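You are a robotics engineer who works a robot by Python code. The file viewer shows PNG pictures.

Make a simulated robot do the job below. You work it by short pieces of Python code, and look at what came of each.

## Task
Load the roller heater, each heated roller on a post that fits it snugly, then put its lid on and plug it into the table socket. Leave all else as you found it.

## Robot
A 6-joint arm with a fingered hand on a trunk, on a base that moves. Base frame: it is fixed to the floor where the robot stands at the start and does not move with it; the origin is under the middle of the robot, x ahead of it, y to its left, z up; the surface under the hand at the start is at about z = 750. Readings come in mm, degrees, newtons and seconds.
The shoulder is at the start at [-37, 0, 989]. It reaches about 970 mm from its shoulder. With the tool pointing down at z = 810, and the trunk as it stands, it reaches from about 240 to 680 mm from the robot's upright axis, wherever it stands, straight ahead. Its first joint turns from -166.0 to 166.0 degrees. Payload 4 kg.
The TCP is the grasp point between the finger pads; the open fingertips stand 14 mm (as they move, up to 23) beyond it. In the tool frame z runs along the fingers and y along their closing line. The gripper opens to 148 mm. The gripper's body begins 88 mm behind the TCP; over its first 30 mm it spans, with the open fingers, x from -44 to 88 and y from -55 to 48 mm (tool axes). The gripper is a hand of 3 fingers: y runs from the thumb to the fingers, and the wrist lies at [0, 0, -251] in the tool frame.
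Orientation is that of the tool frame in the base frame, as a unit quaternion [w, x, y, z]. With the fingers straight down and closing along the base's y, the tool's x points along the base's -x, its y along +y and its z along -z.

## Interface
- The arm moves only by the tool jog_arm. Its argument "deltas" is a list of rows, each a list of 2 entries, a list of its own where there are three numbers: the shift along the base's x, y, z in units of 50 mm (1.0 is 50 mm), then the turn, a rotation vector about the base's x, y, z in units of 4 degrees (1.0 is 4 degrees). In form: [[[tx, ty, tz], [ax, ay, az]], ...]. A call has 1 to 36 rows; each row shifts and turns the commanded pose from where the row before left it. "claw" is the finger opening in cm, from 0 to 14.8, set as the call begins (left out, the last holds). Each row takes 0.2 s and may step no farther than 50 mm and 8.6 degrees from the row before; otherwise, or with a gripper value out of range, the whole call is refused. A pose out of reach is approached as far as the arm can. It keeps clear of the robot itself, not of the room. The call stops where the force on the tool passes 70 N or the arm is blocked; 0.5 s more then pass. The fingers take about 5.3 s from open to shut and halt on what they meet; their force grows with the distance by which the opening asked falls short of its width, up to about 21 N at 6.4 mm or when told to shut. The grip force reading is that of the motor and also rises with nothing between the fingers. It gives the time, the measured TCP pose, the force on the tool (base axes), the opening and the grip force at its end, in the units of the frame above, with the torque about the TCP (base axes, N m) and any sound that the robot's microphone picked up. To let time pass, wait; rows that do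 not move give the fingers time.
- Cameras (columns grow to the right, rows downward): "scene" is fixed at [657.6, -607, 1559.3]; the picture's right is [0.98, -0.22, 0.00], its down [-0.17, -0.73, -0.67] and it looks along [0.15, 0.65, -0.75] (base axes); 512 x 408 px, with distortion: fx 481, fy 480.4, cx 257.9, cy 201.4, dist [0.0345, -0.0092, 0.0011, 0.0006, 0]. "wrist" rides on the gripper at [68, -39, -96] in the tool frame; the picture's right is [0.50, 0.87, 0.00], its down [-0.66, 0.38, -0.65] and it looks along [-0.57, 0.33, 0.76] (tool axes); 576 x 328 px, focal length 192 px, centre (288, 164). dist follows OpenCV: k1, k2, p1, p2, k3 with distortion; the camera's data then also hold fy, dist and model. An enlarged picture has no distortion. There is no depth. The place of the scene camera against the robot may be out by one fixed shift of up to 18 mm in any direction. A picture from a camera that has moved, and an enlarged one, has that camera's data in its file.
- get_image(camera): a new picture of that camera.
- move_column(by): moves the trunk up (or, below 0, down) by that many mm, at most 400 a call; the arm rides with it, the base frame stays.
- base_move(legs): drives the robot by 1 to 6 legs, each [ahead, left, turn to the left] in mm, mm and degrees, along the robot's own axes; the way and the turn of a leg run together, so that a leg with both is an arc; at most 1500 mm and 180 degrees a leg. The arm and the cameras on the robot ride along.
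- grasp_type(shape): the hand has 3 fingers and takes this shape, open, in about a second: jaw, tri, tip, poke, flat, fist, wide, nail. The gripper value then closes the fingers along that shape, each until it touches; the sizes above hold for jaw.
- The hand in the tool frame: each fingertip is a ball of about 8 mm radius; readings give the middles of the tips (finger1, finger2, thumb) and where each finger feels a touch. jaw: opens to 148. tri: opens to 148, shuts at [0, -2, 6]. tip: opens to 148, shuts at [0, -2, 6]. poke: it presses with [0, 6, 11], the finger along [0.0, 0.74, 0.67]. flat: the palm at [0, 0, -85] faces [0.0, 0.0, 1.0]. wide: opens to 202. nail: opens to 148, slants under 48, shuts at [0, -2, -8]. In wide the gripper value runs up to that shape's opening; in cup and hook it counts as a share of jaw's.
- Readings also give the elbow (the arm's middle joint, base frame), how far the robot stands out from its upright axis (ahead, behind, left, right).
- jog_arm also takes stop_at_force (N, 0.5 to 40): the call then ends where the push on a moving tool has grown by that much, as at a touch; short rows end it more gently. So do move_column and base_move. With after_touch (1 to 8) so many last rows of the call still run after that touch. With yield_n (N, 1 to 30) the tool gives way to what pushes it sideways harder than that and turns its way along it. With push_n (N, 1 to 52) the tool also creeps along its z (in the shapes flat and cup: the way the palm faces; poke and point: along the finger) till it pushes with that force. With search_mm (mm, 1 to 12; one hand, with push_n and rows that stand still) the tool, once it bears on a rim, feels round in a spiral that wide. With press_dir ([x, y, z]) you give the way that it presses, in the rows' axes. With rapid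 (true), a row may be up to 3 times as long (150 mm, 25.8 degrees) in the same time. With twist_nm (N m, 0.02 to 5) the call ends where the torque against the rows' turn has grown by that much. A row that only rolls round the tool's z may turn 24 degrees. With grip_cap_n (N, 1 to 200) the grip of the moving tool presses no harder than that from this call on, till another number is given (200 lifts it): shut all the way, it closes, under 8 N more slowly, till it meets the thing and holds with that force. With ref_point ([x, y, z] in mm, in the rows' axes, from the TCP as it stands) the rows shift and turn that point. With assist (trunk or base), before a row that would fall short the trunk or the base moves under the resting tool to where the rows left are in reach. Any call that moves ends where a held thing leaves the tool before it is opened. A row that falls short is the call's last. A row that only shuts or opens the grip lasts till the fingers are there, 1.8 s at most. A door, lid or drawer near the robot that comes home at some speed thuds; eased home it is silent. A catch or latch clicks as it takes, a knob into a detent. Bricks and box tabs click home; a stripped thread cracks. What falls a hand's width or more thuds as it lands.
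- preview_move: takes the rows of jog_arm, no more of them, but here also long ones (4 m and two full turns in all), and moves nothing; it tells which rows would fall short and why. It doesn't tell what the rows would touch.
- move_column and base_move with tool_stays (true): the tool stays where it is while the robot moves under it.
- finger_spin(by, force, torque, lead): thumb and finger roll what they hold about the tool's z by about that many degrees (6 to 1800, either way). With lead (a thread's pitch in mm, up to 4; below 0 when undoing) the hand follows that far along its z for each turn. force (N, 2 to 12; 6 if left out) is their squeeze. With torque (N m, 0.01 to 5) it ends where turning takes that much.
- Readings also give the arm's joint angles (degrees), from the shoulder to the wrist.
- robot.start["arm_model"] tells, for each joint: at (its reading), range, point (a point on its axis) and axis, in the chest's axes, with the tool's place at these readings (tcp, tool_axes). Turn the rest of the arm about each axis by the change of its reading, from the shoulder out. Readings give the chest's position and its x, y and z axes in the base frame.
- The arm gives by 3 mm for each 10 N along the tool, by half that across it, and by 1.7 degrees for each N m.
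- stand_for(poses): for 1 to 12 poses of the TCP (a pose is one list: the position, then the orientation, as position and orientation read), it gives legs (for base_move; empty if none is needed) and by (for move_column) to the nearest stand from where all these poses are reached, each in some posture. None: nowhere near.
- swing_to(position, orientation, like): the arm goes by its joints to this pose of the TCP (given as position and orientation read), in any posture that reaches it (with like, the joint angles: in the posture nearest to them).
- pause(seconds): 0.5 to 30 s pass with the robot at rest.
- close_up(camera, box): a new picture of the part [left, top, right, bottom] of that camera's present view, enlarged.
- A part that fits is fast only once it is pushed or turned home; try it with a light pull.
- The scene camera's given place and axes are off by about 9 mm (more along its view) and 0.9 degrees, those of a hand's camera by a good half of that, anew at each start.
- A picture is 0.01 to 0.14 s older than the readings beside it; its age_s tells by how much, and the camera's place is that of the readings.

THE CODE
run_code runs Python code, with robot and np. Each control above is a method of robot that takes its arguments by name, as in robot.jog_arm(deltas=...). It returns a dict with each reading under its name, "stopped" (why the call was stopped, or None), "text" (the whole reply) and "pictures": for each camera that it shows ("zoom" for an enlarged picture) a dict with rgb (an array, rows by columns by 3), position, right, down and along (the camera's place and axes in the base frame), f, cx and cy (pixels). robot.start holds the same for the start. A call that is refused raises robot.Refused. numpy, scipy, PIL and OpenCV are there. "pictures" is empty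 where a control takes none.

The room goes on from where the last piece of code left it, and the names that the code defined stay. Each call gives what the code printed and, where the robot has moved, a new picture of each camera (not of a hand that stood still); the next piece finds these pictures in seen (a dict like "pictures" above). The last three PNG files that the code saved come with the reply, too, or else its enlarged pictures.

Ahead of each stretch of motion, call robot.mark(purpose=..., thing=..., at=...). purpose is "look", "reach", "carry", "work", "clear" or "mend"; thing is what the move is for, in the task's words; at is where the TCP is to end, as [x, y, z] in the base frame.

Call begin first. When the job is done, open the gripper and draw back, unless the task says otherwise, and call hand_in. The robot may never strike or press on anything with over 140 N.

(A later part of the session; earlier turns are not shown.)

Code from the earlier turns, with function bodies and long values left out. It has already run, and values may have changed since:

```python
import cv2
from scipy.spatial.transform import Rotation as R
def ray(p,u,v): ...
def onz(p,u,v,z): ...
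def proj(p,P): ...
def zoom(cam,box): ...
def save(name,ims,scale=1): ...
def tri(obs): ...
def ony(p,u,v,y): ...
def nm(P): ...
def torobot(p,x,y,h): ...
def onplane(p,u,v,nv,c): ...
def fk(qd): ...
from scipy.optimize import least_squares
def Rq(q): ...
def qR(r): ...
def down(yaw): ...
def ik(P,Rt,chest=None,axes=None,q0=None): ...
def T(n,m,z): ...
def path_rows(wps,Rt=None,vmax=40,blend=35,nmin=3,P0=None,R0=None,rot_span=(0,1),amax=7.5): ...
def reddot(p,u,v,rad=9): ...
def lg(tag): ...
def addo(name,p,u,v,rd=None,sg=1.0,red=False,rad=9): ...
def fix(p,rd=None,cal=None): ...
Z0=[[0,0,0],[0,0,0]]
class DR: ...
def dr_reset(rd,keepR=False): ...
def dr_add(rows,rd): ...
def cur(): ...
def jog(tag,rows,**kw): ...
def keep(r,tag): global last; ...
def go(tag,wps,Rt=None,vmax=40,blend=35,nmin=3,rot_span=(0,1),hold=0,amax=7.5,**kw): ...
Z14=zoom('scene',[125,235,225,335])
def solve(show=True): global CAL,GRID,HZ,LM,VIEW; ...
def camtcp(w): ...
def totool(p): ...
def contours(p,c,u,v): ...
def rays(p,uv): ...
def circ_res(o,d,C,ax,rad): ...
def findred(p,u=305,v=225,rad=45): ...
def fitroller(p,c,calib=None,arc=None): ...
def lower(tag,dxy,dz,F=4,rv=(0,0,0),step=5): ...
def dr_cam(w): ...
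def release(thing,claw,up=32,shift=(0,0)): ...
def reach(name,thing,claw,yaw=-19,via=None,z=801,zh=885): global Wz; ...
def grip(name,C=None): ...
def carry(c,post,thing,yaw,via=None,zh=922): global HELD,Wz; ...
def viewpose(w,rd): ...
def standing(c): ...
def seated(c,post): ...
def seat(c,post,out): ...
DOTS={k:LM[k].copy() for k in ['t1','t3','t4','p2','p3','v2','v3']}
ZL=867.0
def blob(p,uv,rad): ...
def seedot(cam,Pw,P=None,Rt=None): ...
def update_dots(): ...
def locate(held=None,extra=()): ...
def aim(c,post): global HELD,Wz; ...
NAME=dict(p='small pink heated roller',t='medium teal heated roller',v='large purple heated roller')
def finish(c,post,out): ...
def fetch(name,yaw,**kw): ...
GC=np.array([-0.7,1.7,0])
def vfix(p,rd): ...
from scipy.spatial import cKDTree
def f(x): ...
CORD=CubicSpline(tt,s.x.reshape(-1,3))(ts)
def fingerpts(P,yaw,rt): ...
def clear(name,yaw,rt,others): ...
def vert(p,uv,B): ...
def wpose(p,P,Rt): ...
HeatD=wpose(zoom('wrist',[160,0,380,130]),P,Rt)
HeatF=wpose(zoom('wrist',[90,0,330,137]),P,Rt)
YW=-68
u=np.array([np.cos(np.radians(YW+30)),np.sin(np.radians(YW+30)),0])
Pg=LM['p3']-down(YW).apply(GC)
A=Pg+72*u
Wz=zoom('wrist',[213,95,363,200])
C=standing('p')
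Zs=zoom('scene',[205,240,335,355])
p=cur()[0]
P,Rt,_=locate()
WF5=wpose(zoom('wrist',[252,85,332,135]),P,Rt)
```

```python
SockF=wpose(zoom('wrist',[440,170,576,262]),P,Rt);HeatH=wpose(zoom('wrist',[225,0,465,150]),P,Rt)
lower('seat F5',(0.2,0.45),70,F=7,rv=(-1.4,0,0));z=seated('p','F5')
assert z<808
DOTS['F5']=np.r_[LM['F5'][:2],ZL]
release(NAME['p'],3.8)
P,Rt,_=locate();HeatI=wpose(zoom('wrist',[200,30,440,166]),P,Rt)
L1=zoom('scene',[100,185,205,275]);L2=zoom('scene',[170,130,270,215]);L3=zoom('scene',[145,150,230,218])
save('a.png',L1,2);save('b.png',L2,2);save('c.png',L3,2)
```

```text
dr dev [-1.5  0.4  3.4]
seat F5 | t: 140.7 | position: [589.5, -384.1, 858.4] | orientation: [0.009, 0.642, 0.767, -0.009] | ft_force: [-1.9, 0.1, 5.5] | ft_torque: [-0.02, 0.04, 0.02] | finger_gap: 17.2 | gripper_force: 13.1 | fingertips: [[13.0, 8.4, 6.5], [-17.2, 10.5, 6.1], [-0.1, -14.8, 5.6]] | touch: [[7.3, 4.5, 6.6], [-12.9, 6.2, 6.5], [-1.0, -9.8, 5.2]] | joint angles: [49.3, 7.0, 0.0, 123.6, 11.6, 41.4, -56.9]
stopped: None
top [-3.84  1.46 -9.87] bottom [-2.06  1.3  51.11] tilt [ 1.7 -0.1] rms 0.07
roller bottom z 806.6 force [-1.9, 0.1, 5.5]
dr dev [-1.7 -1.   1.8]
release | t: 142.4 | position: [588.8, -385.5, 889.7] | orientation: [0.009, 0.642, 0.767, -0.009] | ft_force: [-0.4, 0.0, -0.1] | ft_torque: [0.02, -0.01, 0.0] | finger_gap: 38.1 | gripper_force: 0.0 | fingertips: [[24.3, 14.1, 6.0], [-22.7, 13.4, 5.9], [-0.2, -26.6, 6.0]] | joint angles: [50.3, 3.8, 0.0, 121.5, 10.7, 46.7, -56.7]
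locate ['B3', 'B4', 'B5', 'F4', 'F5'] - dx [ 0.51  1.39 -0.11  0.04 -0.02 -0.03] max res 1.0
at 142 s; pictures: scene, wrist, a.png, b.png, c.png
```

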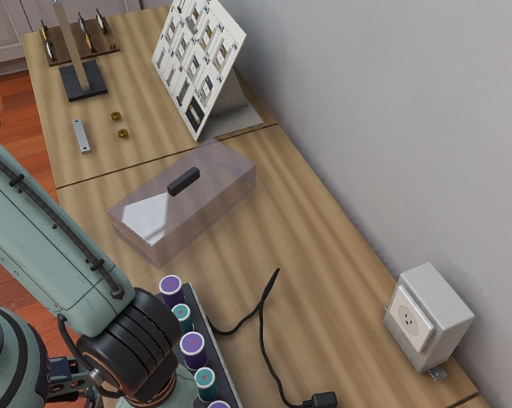

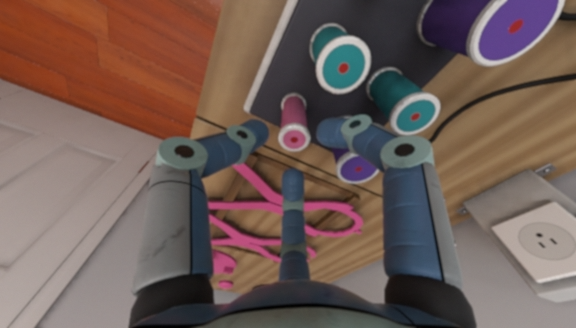

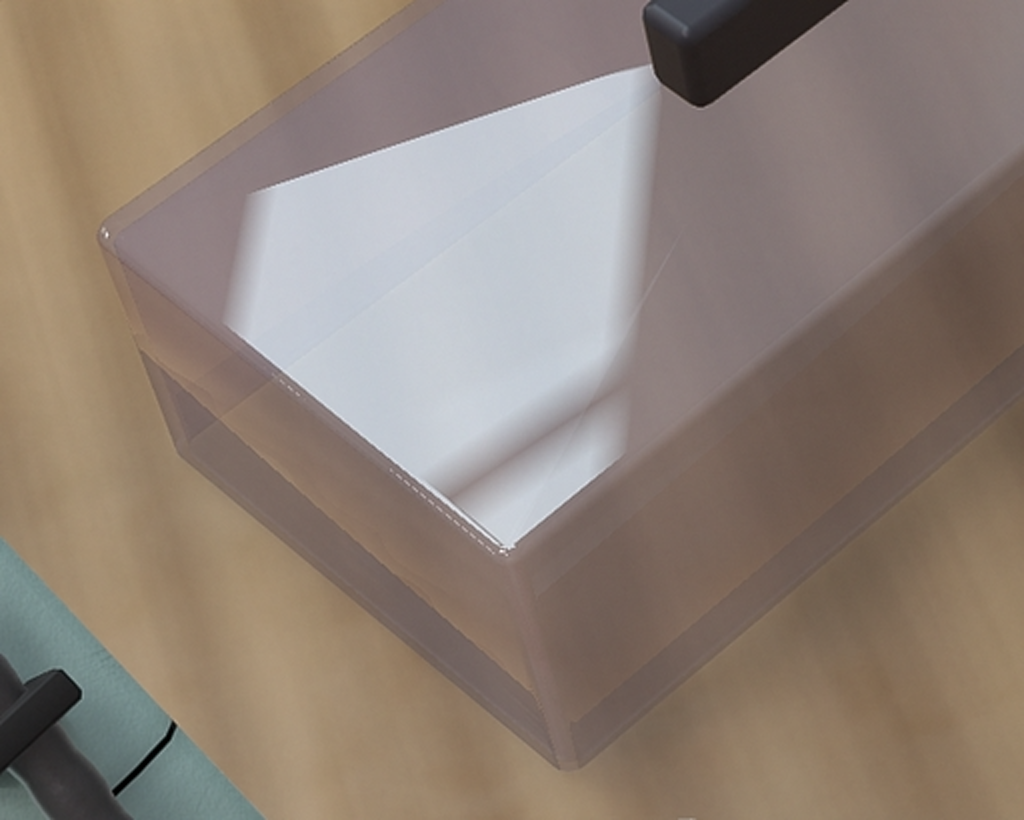

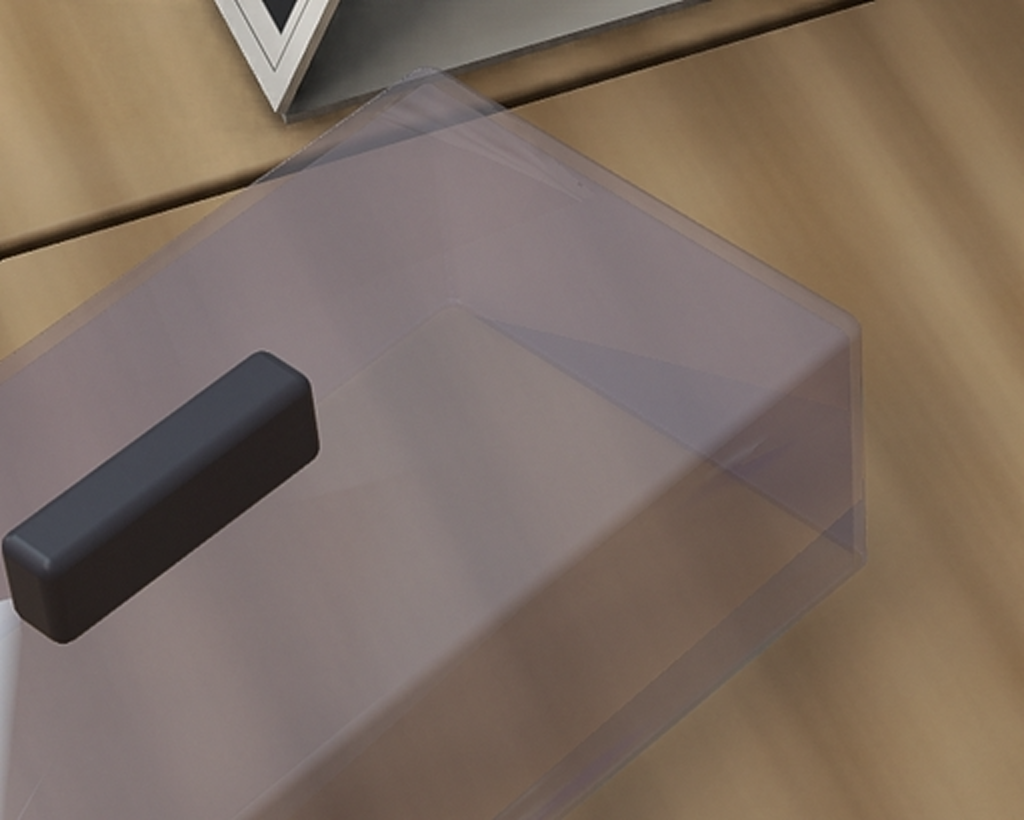

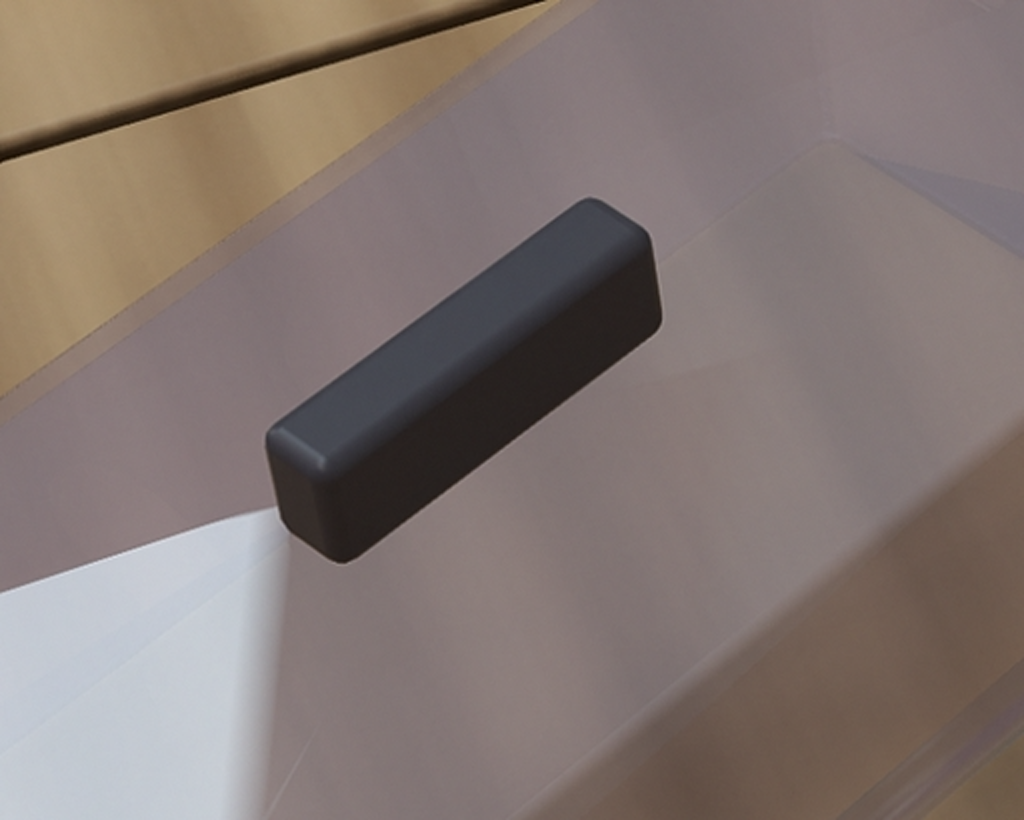

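```python
def boxpt(x,s):
    c,a,L,W_,z0,z1=x[:2],np.radians(x[2]),x[3],x[4],x[5],x[6]
    e1=np.array([np.cos(a),np.sin(a)]);e2=np.array([-np.sin(a),np.cos(a)])
    return np.r_[c+e1*L/2*s[0]+e2*W_/2*s[1],z1 if s[2]>0 else z0]
def fitbox(obs,x0,z0):
    rr=[(ray(p,u/2,v/2),s) for p,u,v,s in obs]
    s=least_squares(lambda x:np.r_[np.concatenate([np.cross(boxpt(x,s)-o,d) for (o,d),s in rr]),10*(x[5]-z0)],x0);print(s.x.round(2),np.abs(s.fun).max().round(2));return s.x
l1,l2,l3=fix(L1),fix(L2),fix(L3)
LID=fitbox([(l1,177,455,(-1,1,-1)),(l1,568,776,(-1,-1,-1)),(l1,95,231,(-1,1,1)),(l1,508,553,(-1,-1,1)),(l2,862,320,(1,-1,1)),(l2,426,62,(1,1,1)),(l2,868,565,(1,-1,-1)),(l2,455,296,(1,1,-1))],[660,100,40,300,130,751,830],751)
HAN=fitbox([(l3,263,433,(-1,1,1)),(l3,323,474,(-1,-1,1)),(l3,652,230,(1,-1,1)),(l3,588,193,(1,1,1)),(l3,342,567,(-1,-1,-1)),(l3,664,328,(1,-1,-1)),(l3,281,526,(-1,1,-1))],[660,100,40,70,14,830,850],LID[6])
z14=fix(Z14)
print('deck',nm(onz(z14,30/2,608/2,806)),nm(onz(z14,622/2,390/2,806)),'grid centre',nm(np.r_[GRID[:3]]))
save('a.png',HeatF,2);save('b.png',HeatI,2);save('c.png',HeatD,2)
```

```text
[664.2  115.44  36.02 301.26 140.72 751.   831.54] 1.63
[663.94 116.68  35.97  77.34  15.5  831.54 855.15] 0.27
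deck [ 473.  -228.9  806. ] [ 607.6 -229.3  806. ] grid centre [ 540.1 -375.4  851.2]
at 142 s; pictures: a.png, b.png, c.png
```

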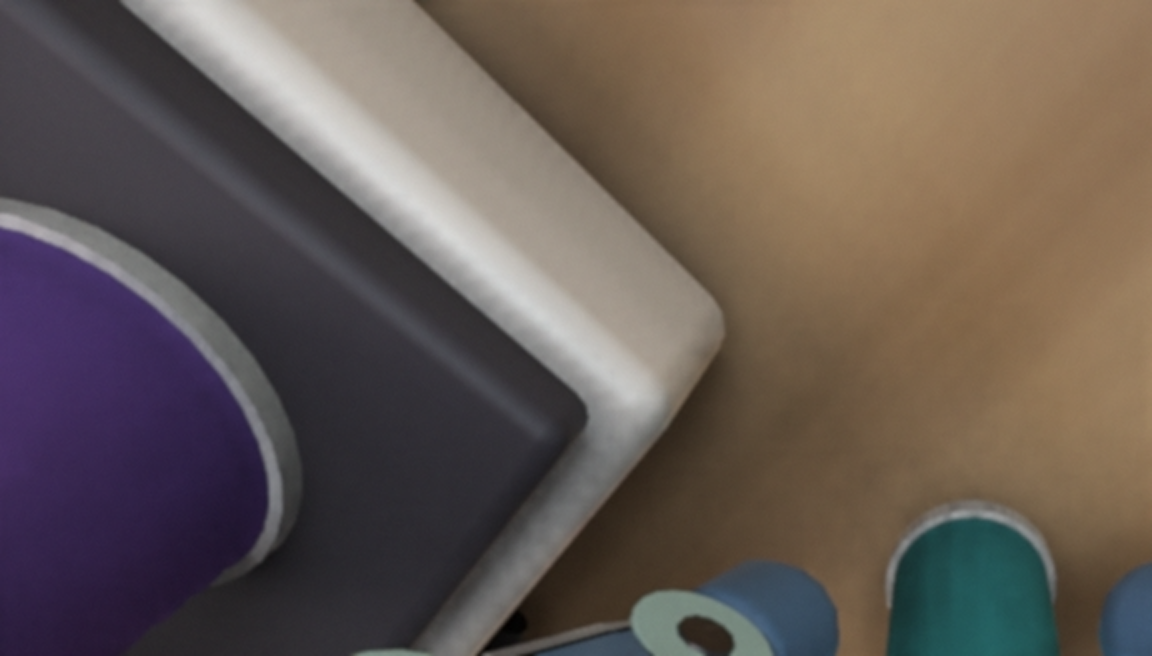

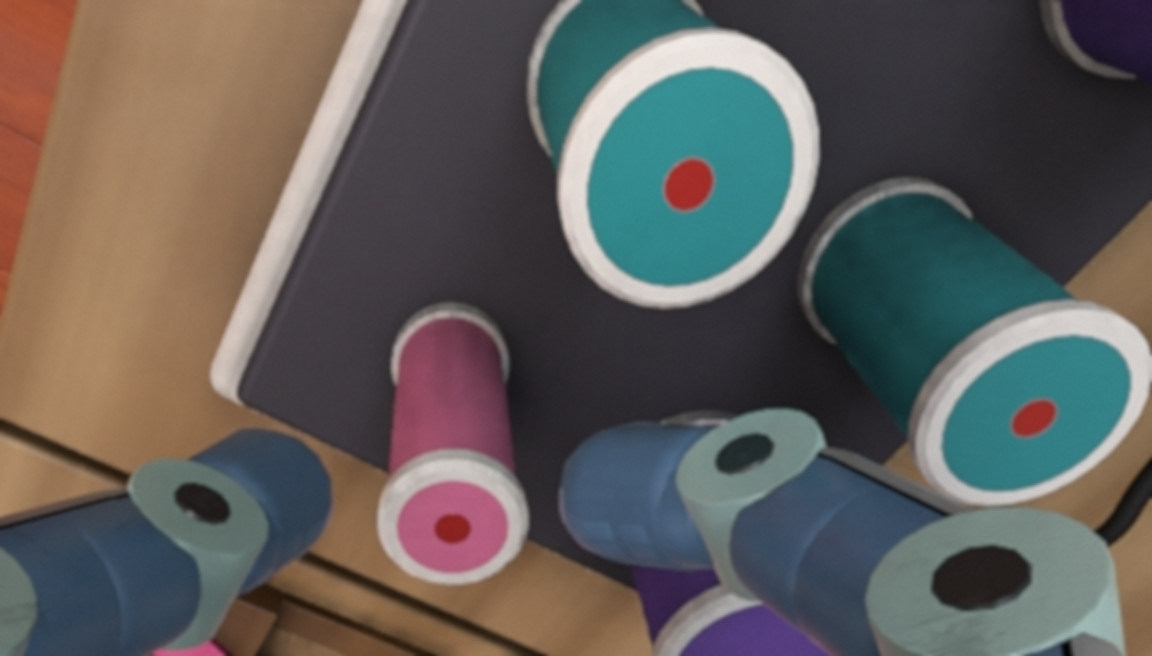

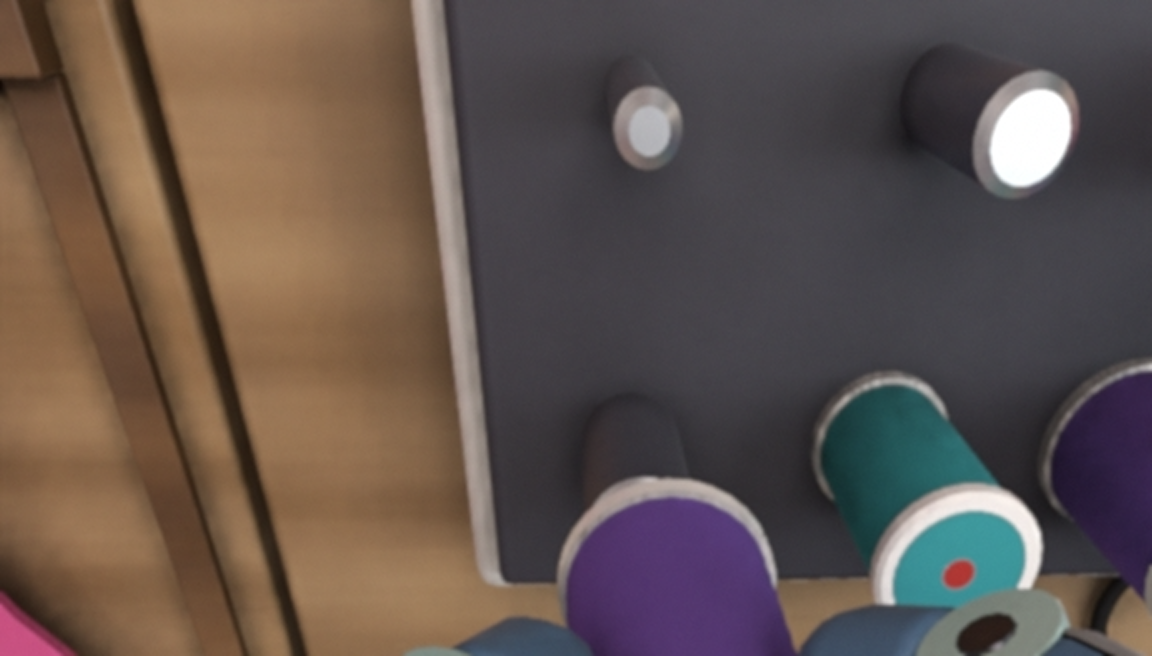

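```python
Rl=down(-144);Pl=np.r_[664.0,116.3,848.5]-Rl.apply([0,-4,0])
robot.mark(purpose='reach',thing='lid',at=Pl.round(1).tolist())
p=cur()[0]
r=go('at lid',[p+[3,35,22],Pl+[0,0,62],Pl+[0,0,6]],Rl,blend=40,claw=6.2,rot_span=(0,.8))
P,Rt,_=locate();print(P,Pl);dr_cam(robot.get_image(camera='wrist')['pictures']['wrist']);update_dots()
WL=zoom('wrist',[188,80,388,194]);WLw=wpose(WL,P,Rt)
def overlay(p,segs,scale=2,col=(0,255,0)):
    im=cv2.resize(p['rgb'],None,fx=scale,fy=scale,interpolation=cv2.INTER_CUBIC)
    for a,b in segs:
        Q=np.linspace(a,b,max(2,int(np.linalg.norm(np.array(a)-b)/3)));Q=Q[(Q-p['position'])@p['along']>10]
        for x,y in proj(p,Q)*scale if len(Q) else []:
            if abs(x)<5000 and abs(y)<5000: cv2.circle(im,(int(x),int(y)),1,col,-1)
    return im
def boxsegs(x,T_=lambda q:q):
    c=[(-1,-1),(1,-1),(1,1),(-1,1)];s=[]
    for i in range(4):
        for z in(-1,1): s.append((T_(boxpt(x,c[i]+(z,))),T_(boxpt(x,c[(i+1)%4]+(z,)))))
    return s
save('a.png',overlay(WLw,boxsegs(HAN)))
WLf=wpose(robot.get_image(camera='wrist')['pictures']['wrist'],P,Rt);save('b.png',overlay(WLf,boxsegs(LID)))
HS=zoom('scene',[100,265,275,408]);save('c.png',HS,2)
```

```text
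dr dev [ 1.  -0.1 -2.3]
at lid | t: 146.2 | position: [667.3, 113.1, 852.4] | orientation: [0.0, 0.951, 0.309, -0.002] | ft_force: [1.6, 0.3, 0.1] | ft_torque: [0.0, 0.03, -0.02] | finger_gap: 62.1 | gripper_force: 0.1 | fingertips: [[33.8, 18.8, 6.2], [-34.4, 18.9, 5.9], [0.6, -39.3, 6.1]] | joint angles: [-25.0, 15.0, 0.0, 107.2, -6.5, 47.6, 93.4]
locate [] - dx [0. 0. 0. 0. 0. 0.] max res None
[666.85519432 113.74676096 852.31043438] [666.35114101 113.06393202 848.5       ]
B1 [0.6 0.5] F1 [-0.6  0.7] F2 [0.2 0.9] B2 [0.3 0.7] F3 [-0.2  0.2] B3 [0.7 0.3] B4 [ 0.2 -0.6] F4 [1.1 0.7]
at 146 s; pictures: scene, wrist, a.png, b.png, c.png
```

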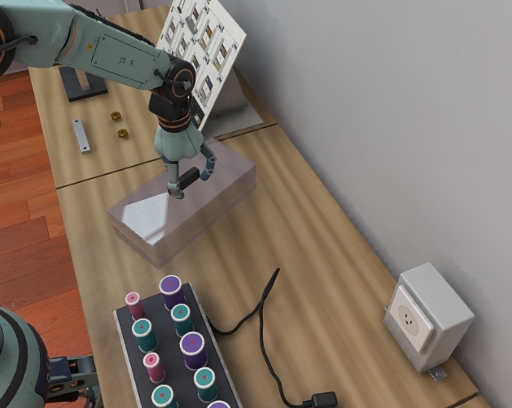

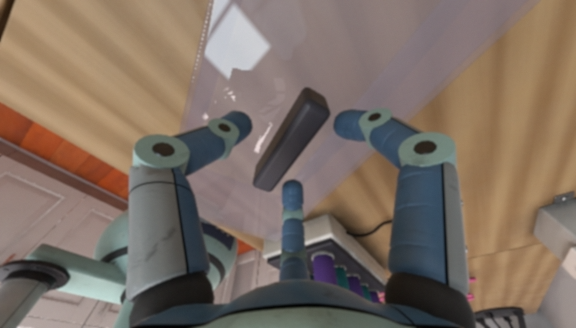

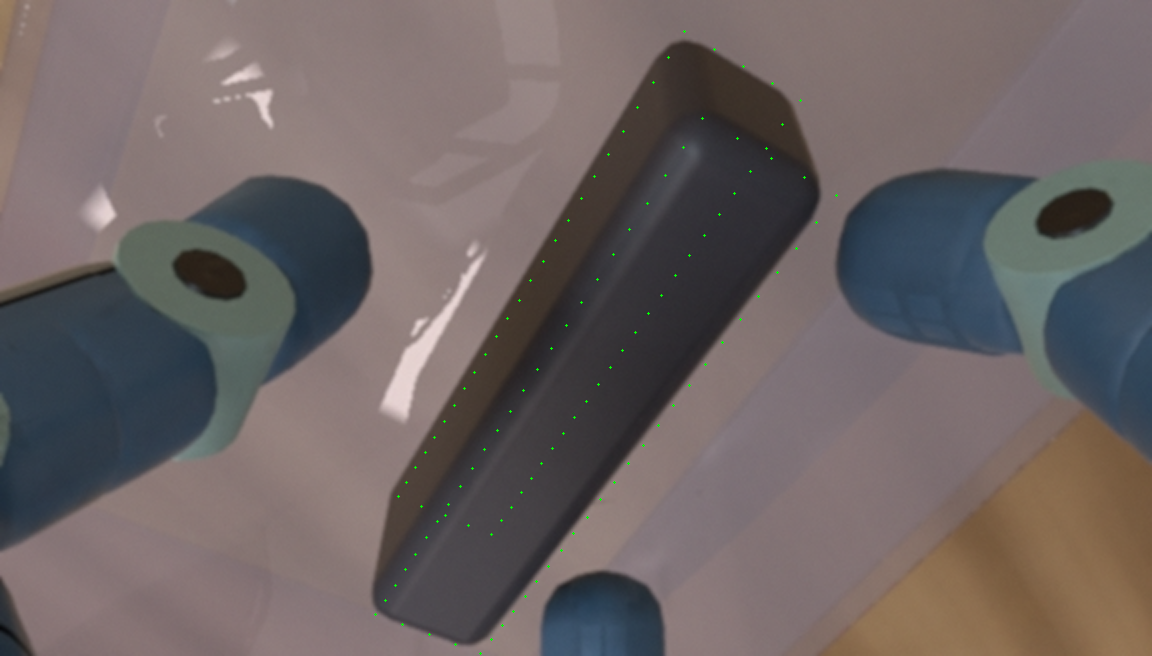

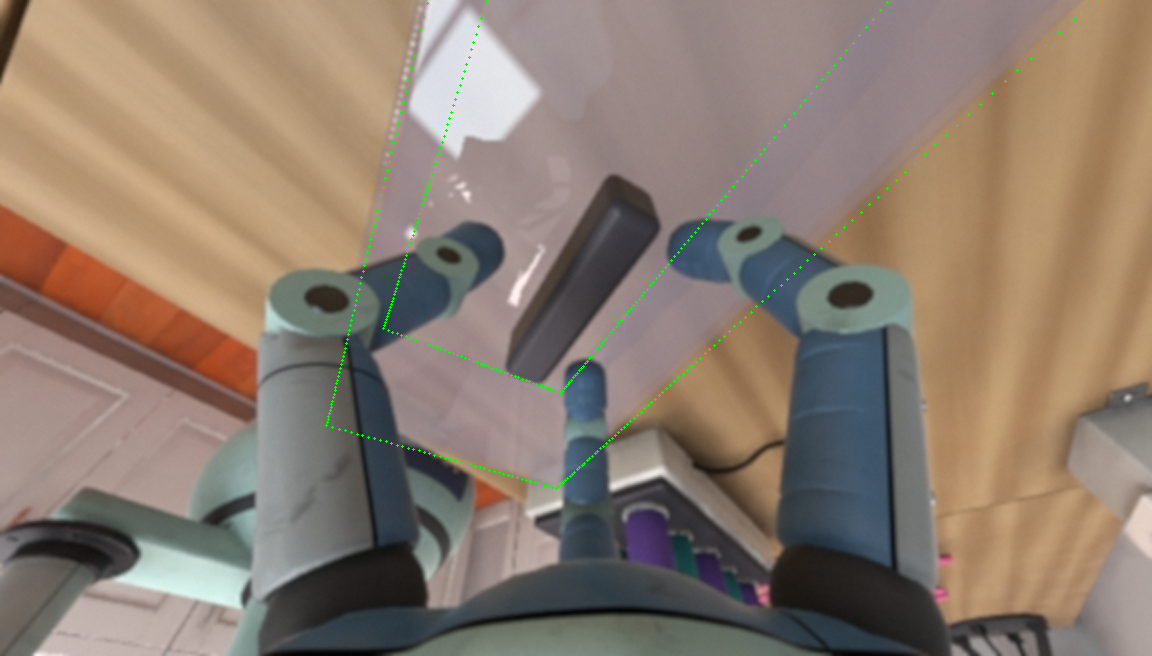

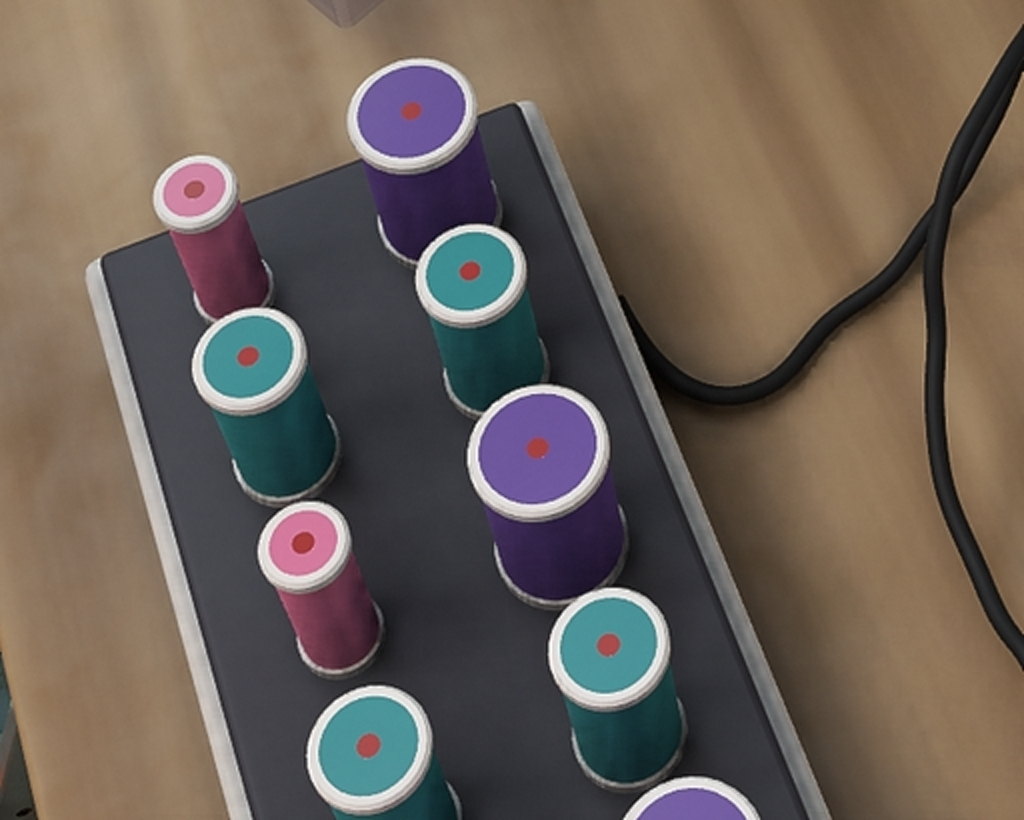

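```python
r=jog('grip lid',[[[0,0,-2.5/50],[0,0,0]],[[0,0,-1.5/50],[0,0,0]],Z0,Z0,Z0,Z0,Z0,Z0],claw=0,grip_cap_n=21)
P,Rt,_=locate();print(P);PG,RG=P,Rt
WL2=zoom('wrist',[188,80,388,194]);dr_cam(WL2);save('a.png',overlay(wpose(WL2,P,Rt),boxsegs(HAN)))
LS=zoom('scene',[100,130,275,275]);save('b.png',overlay(fix(LS),boxsegs(LID)))
```

```text
dr dev [ 0.1 -0.3 -1. ]
grip lid | t: 148.3 | position: [666.3, 113.1, 849.3] | orientation: [0.0, 0.951, 0.309, -0.001] | ft_force: [0.6, -1.0, 0.0] | mean force: [0.3, -0.11, -0.09] | ft_torque: [0.02, -0.03, -0.02] | finger_gap: 25.2 | gripper_force: 0.0 | fingertips: [[15.3, 9.4, 6.8], [-21.6, 13.0, 6.3], [0.4, -21.0, 6.0]] | touch: [[15.0, 3.8, 6.9], -, [-0.8, -14.1, 5.2]] | joint angles: [-25.0, 15.3, 0.0, 107.5, -6.6, 47.0, 93.5]
locate [] - dx [0. 0. 0. 0. 0. 0.] max res None
[667.07376035 112.85152812 849.10424145]
at 148 s; pictures: scene, wrist, a.png, b.png
```

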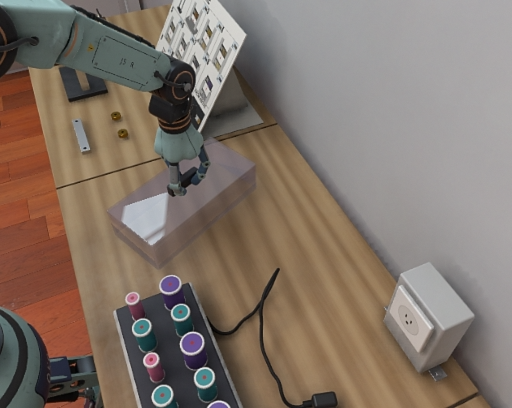

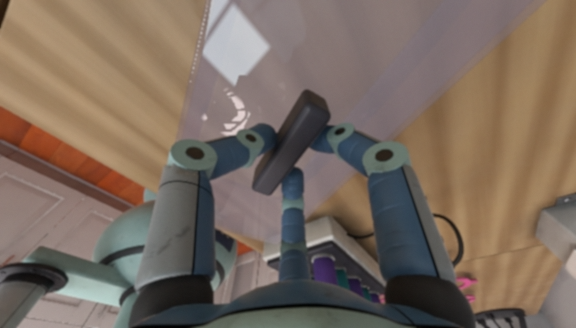

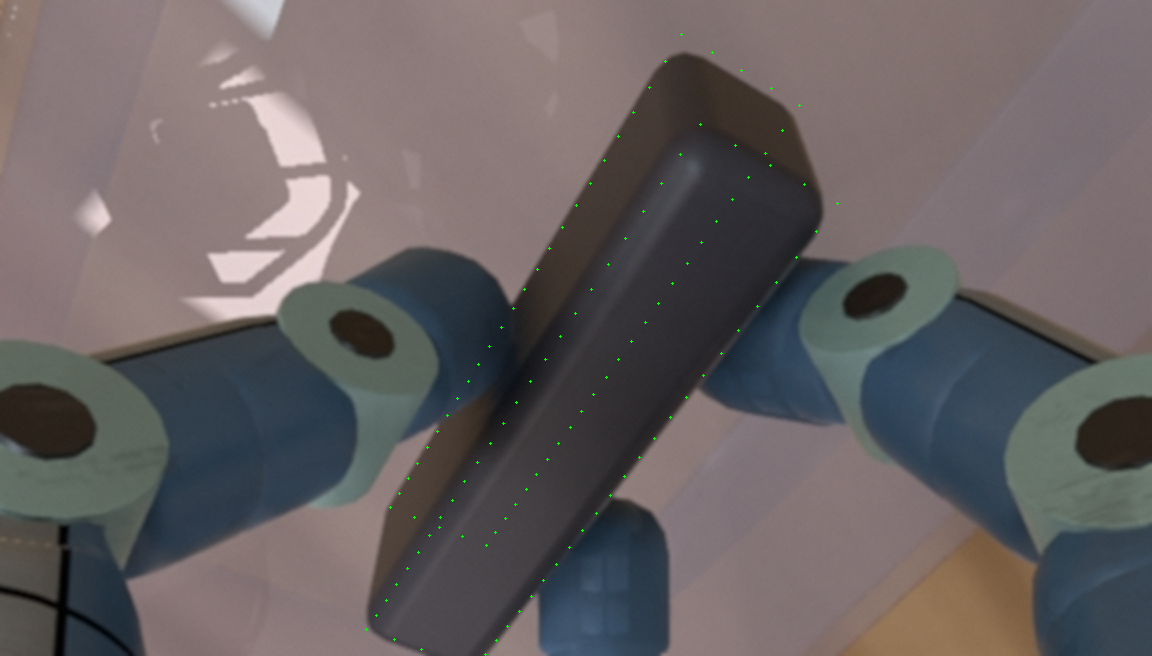

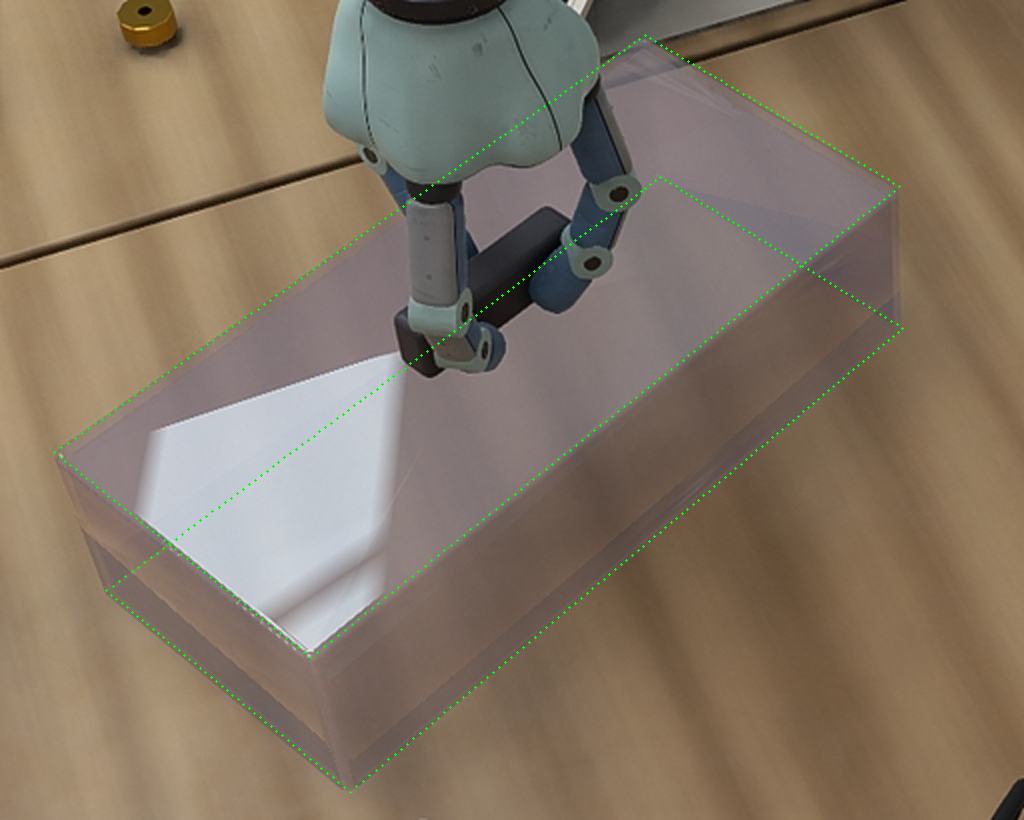

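```python
r=jog('grip lid2',[Z0,Z0,Z0,Z0],claw=0)
P,Rt,_=locate();print(P);PG,RG=P,Rt
WL2=zoom('wrist',[188,80,388,194]);save('a.png',overlay(wpose(WL2,P,Rt),boxsegs(HAN)))
LS=zoom('scene',[100,130,275,275]);save('b.png',overlay(fix(LS),boxsegs(LID)))
```

```text
dr dev [ 0.5  0.4 -0.4]
grip lid2 | t: 149.6 | position: [667.1, 113.5, 849.0] | orientation: [0.0, 0.951, 0.31, -0.001] | ft_force: [-0.4, -1.1, 0.5] | mean force: [0.54, -0.3, 0.12] | ft_torque: [0.02, 0.05, 0.03] | finger_gap: 19.9 | gripper_force: 21.0 | fingertips: [[2.1, 7.0, 3.3], [-10.4, 7.9, 1.3], [0.3, -20.9, 6.2]] | touch: [[1.0, 4.0, 3.6], [-6.3, 5.1, 1.7], [-0.1, -15.7, 6.2]] | joint angles: [-25.0, 15.3, 0.0, 107.6, -6.5, 46.9, 93.3]
locate [] - dx [0. 0. 0. 0. 0. 0.] max res None
[666.5086925  113.01157713 849.18494566]
at 150 s; pictures: scene, wrist, a.png, b.png
```

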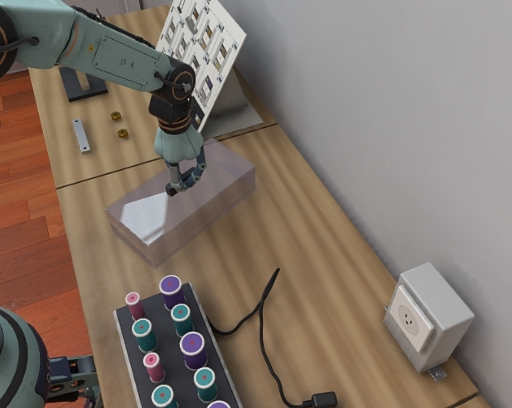

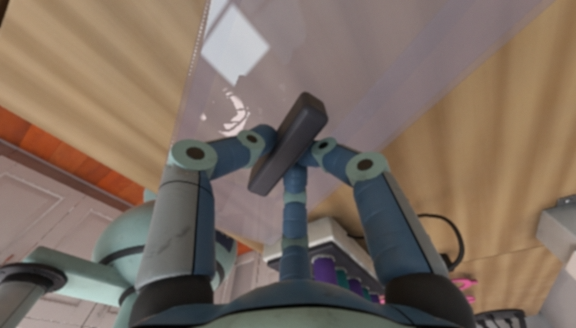

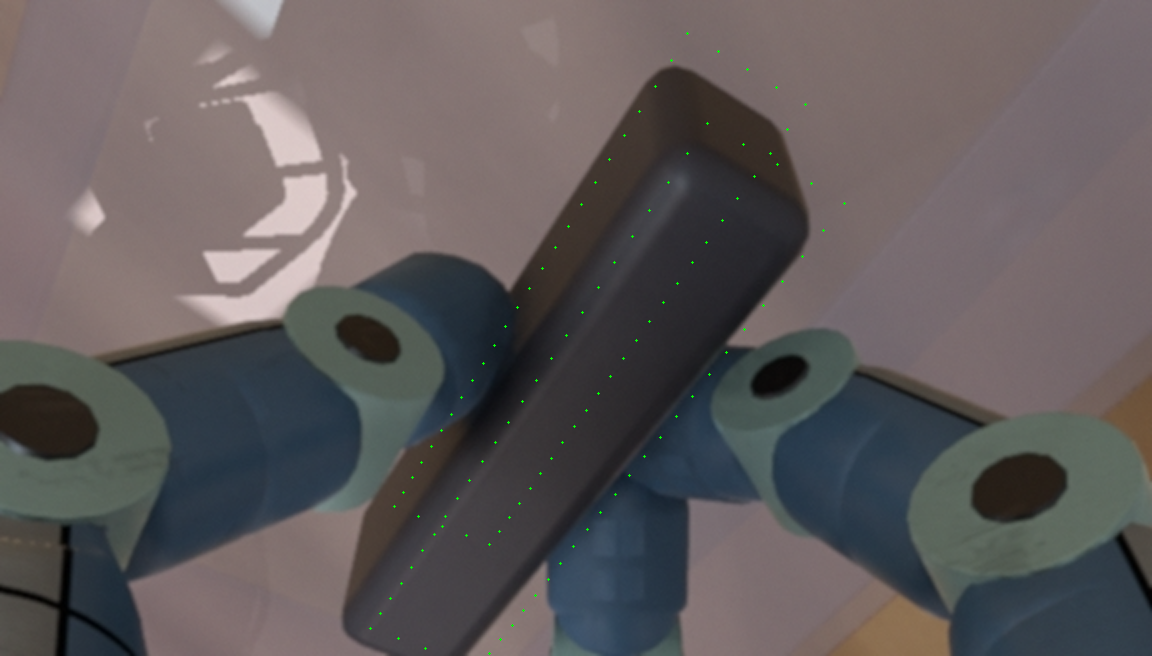

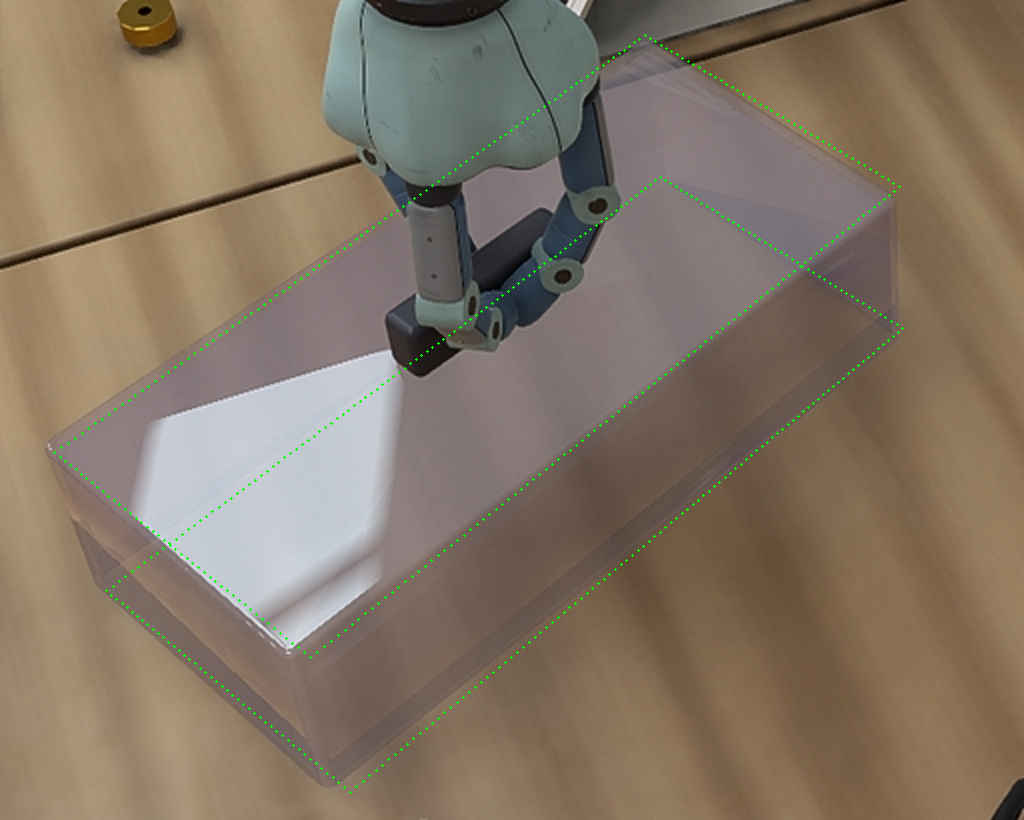

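```python
HC=np.array([601.8,-265.6])
robot.mark(purpose='carry',thing='lid',at=[608,-260,895])
p=cur()[0]
r=go('lid up',[p+[0,0,70],p+[-4,-22,140]],vmax=28,blend=35,hold=1)
P,Rt,_=locate();print(P)
def carried(x,P0,R0,P,Rt): return boxsegs(x,lambda q:P+Rt.apply(R0.inv().apply(q-P0)))
WL3=zoom('wrist',[188,80,388,194]);save('a.png',overlay(wpose(WL3,P,Rt),carried(HAN,PG,RG,P,Rt)))
LS2=zoom('scene',[75,85,280,250]);save('b.png',overlay(fix(LS2),carried(LID,PG,RG,P,Rt)))
```

```text
dr dev [-1.  -0.7  1.5]
lid up | t: 151.6 | position: [662.0, 90.6, 990.3] | orientation: [0.0, 0.951, 0.309, -0.001] | ft_force: [0.5, -0.4, -2.8] | ft_torque: [0.01, -0.02, 0.0] | finger_gap: 18.9 | gripper_force: 20.5 | fingertips: [[2.2, 6.2, 4.6], [-9.3, 5.3, 2.0], [-0.1, -21.4, 6.0]] | touch: [[0.9, 1.6, 5.5], [-7.6, 1.7, 3.5], [0.3, -17.3, 6.3]] | joint angles: [-24.4, 3.1, 0.0, 99.6, -5.1, 66.9, 90.3]
locate ['B1', 'B2', 'F3', 'B3', 'B4', 'F5'] - dx [ 0.65  0.33 -0.51  0.04 -0.04  0.03] max res 1.1
[662.65533011  90.18213797 989.49663939]
at 152 s; pictures: scene, wrist, a.png, b.png
```

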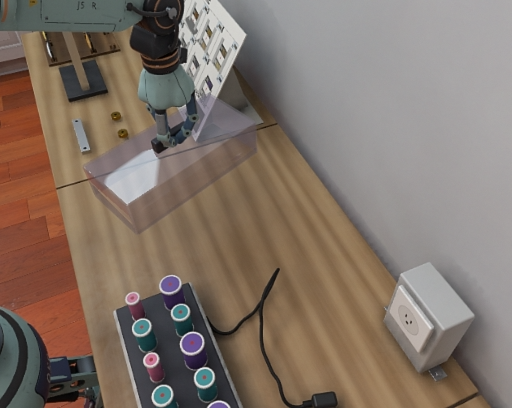

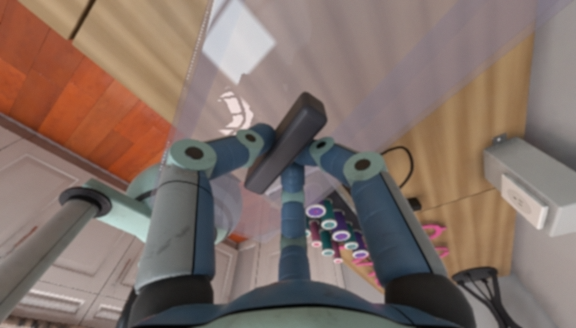

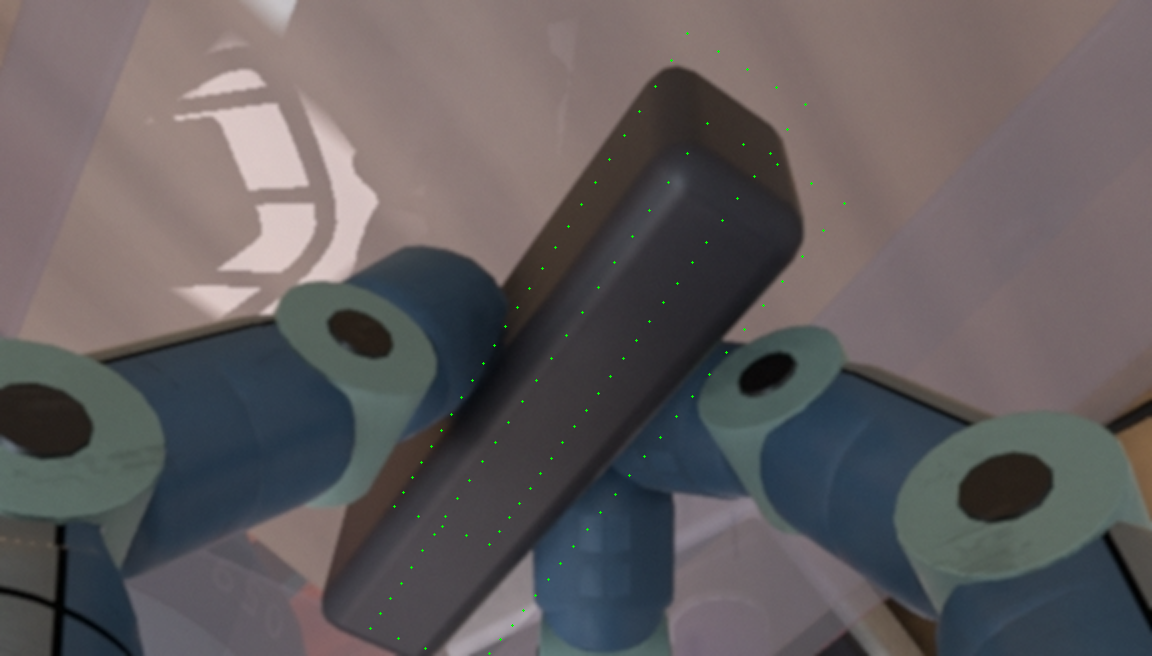

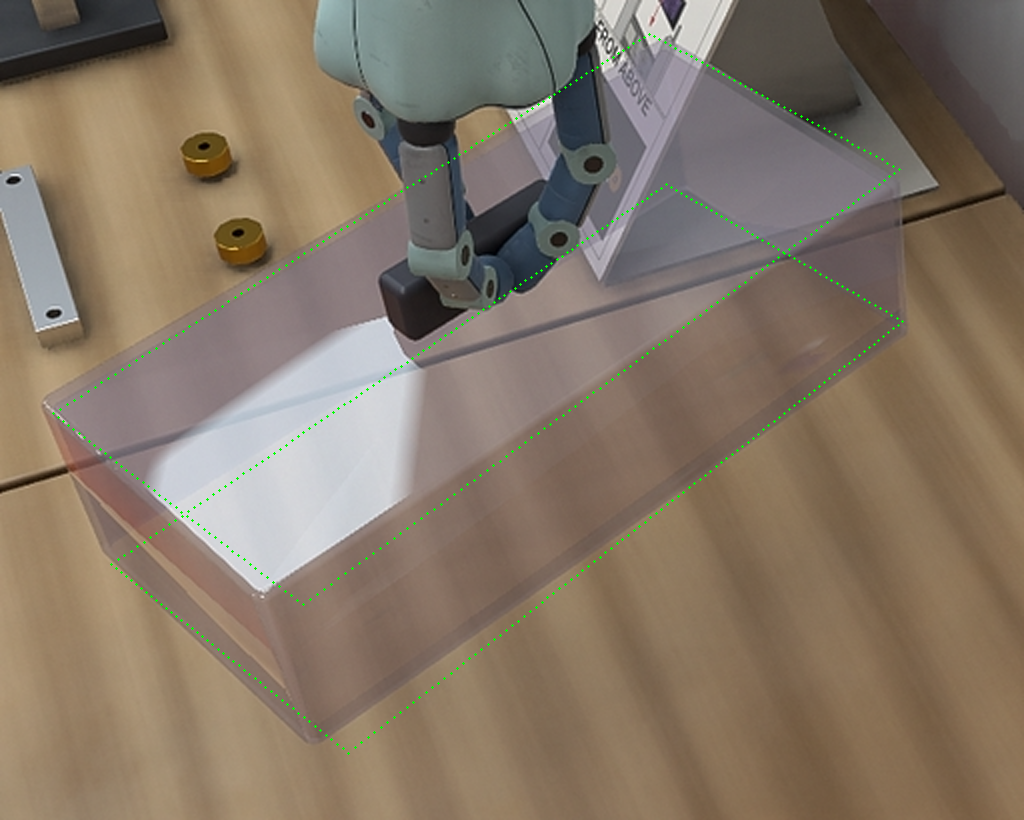

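```python
LD=np.array([301.3,140.7,80.5])
def lidpt(Pl_,Rl_,s): return Pl_+Rl_.apply([s[0]*LD[0]/2,s[1]*LD[1]/2,LD[2] if s[2]>0 else 0])
def rbox_res(o,d,c,Rb,half,rad):
    ol=Rb.inv().apply(o-c);dl=Rb.inv().apply(d);t0=-(dl@ol);lo=t0-70;hi=t0+70
    F=lambda t:np.linalg.norm(np.maximum(np.abs(ol+t[:,None]*dl)-(half-rad),0),axis=1)+np.minimum((np.abs(ol+t[:,None]*dl)-(half-rad)).max(1),0)
    for _ in range(26):
        a=lo+(hi-lo)*.4;b=lo+(hi-lo)*.6;k=F(a)<F(b);hi=np.where(k,b,hi);lo=np.where(k,lo,a)
    return F((lo+hi)/2)-rad
def fitlid(obs,P0,R0,edges=()):
    rr=[(ray(p,u/2,v/2),s) for p,u,v,s in obs];er=[(ray(p,u/2,v/2),s1,s2) for p,u,v,s1,s2 in edges]
    def f(x):
        Rl_=R.from_rotvec(np.radians(x[3:]))*R0;Pl_=P0+x[:3]
        out=[np.cross(lidpt(Pl_,Rl_,s)-o,d)/.6 for (o,d),s in rr]+[[x[2]/1.0]]
        for (o,d),s1,s2 in er:
            a,b=lidpt(Pl_,Rl_,s1),lidpt(Pl_,Rl_,s2);n=np.cross(b-a,d);out.append([(a-o)@n/np.linalg.norm(n)/.6])
        return np.concatenate(out)
    s=least_squares(f,np.zeros(6));Rl_=R.from_rotvec(np.radians(s.x[3:]))*R0
    print('lid',(P0+s.x[:3]).round(2),'yaw,pitch,roll',Rl_.as_euler('ZYX',degrees=True).round(2),'res',np.abs(s.fun).max().round(1),'sd',np.sqrt(np.diag(np.linalg.inv(s.jac.T@s.jac))).round(2));return P0+s.x[:3],Rl_
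l=fix(LS2)
Pl_,Rl_=fitlid([(l,41,400,(-1,1,1)),(l,262,597,(-1,-1,1)),(l,901,175,(1,-1,1)),(l,674,42,(1,1,1)),(l,106,556,(-1,1,-1)),(l,312,746,(-1,-1,-1)),(l,907,332,(1,-1,-1)),(l,686,190,(1,1,-1))],np.array([658,95,751+P[2]-PG[2]]),R.from_euler('z',32,degrees=True))
LT=Rt.inv().apply(Pl_-P);LR=Rt.inv()*Rl_;print(LT)
def lidsegs(Pl_,Rl_):
    return boxsegs([0,0,0,LD[0],LD[1],0,LD[2]],lambda q:Pl_+Rl_.apply(q))+boxsegs([0,0,0,76,14.5,LD[2],LD[2]+23.5],lambda q:Pl_+Rl_.apply(q))
save('a.png',overlay(wpose(WL3,P,Rt),lidsegs(Pl_,Rl_)));save('b.png',overlay(wpose(zoom('wrist',[140,0,576,248]),P,Rt),lidsegs(Pl_,Rl_)))
```

```text
lid [659.06  91.93 891.5 ] yaw,pitch,roll [31.89 -0.81 -1.84] res 4.0 sd [0.23 0.87 0.75 0.19 0.16 0.13]
[-1.82771617 -3.42397211 97.99639755]
at 152 s; pictures: a.png, b.png
```

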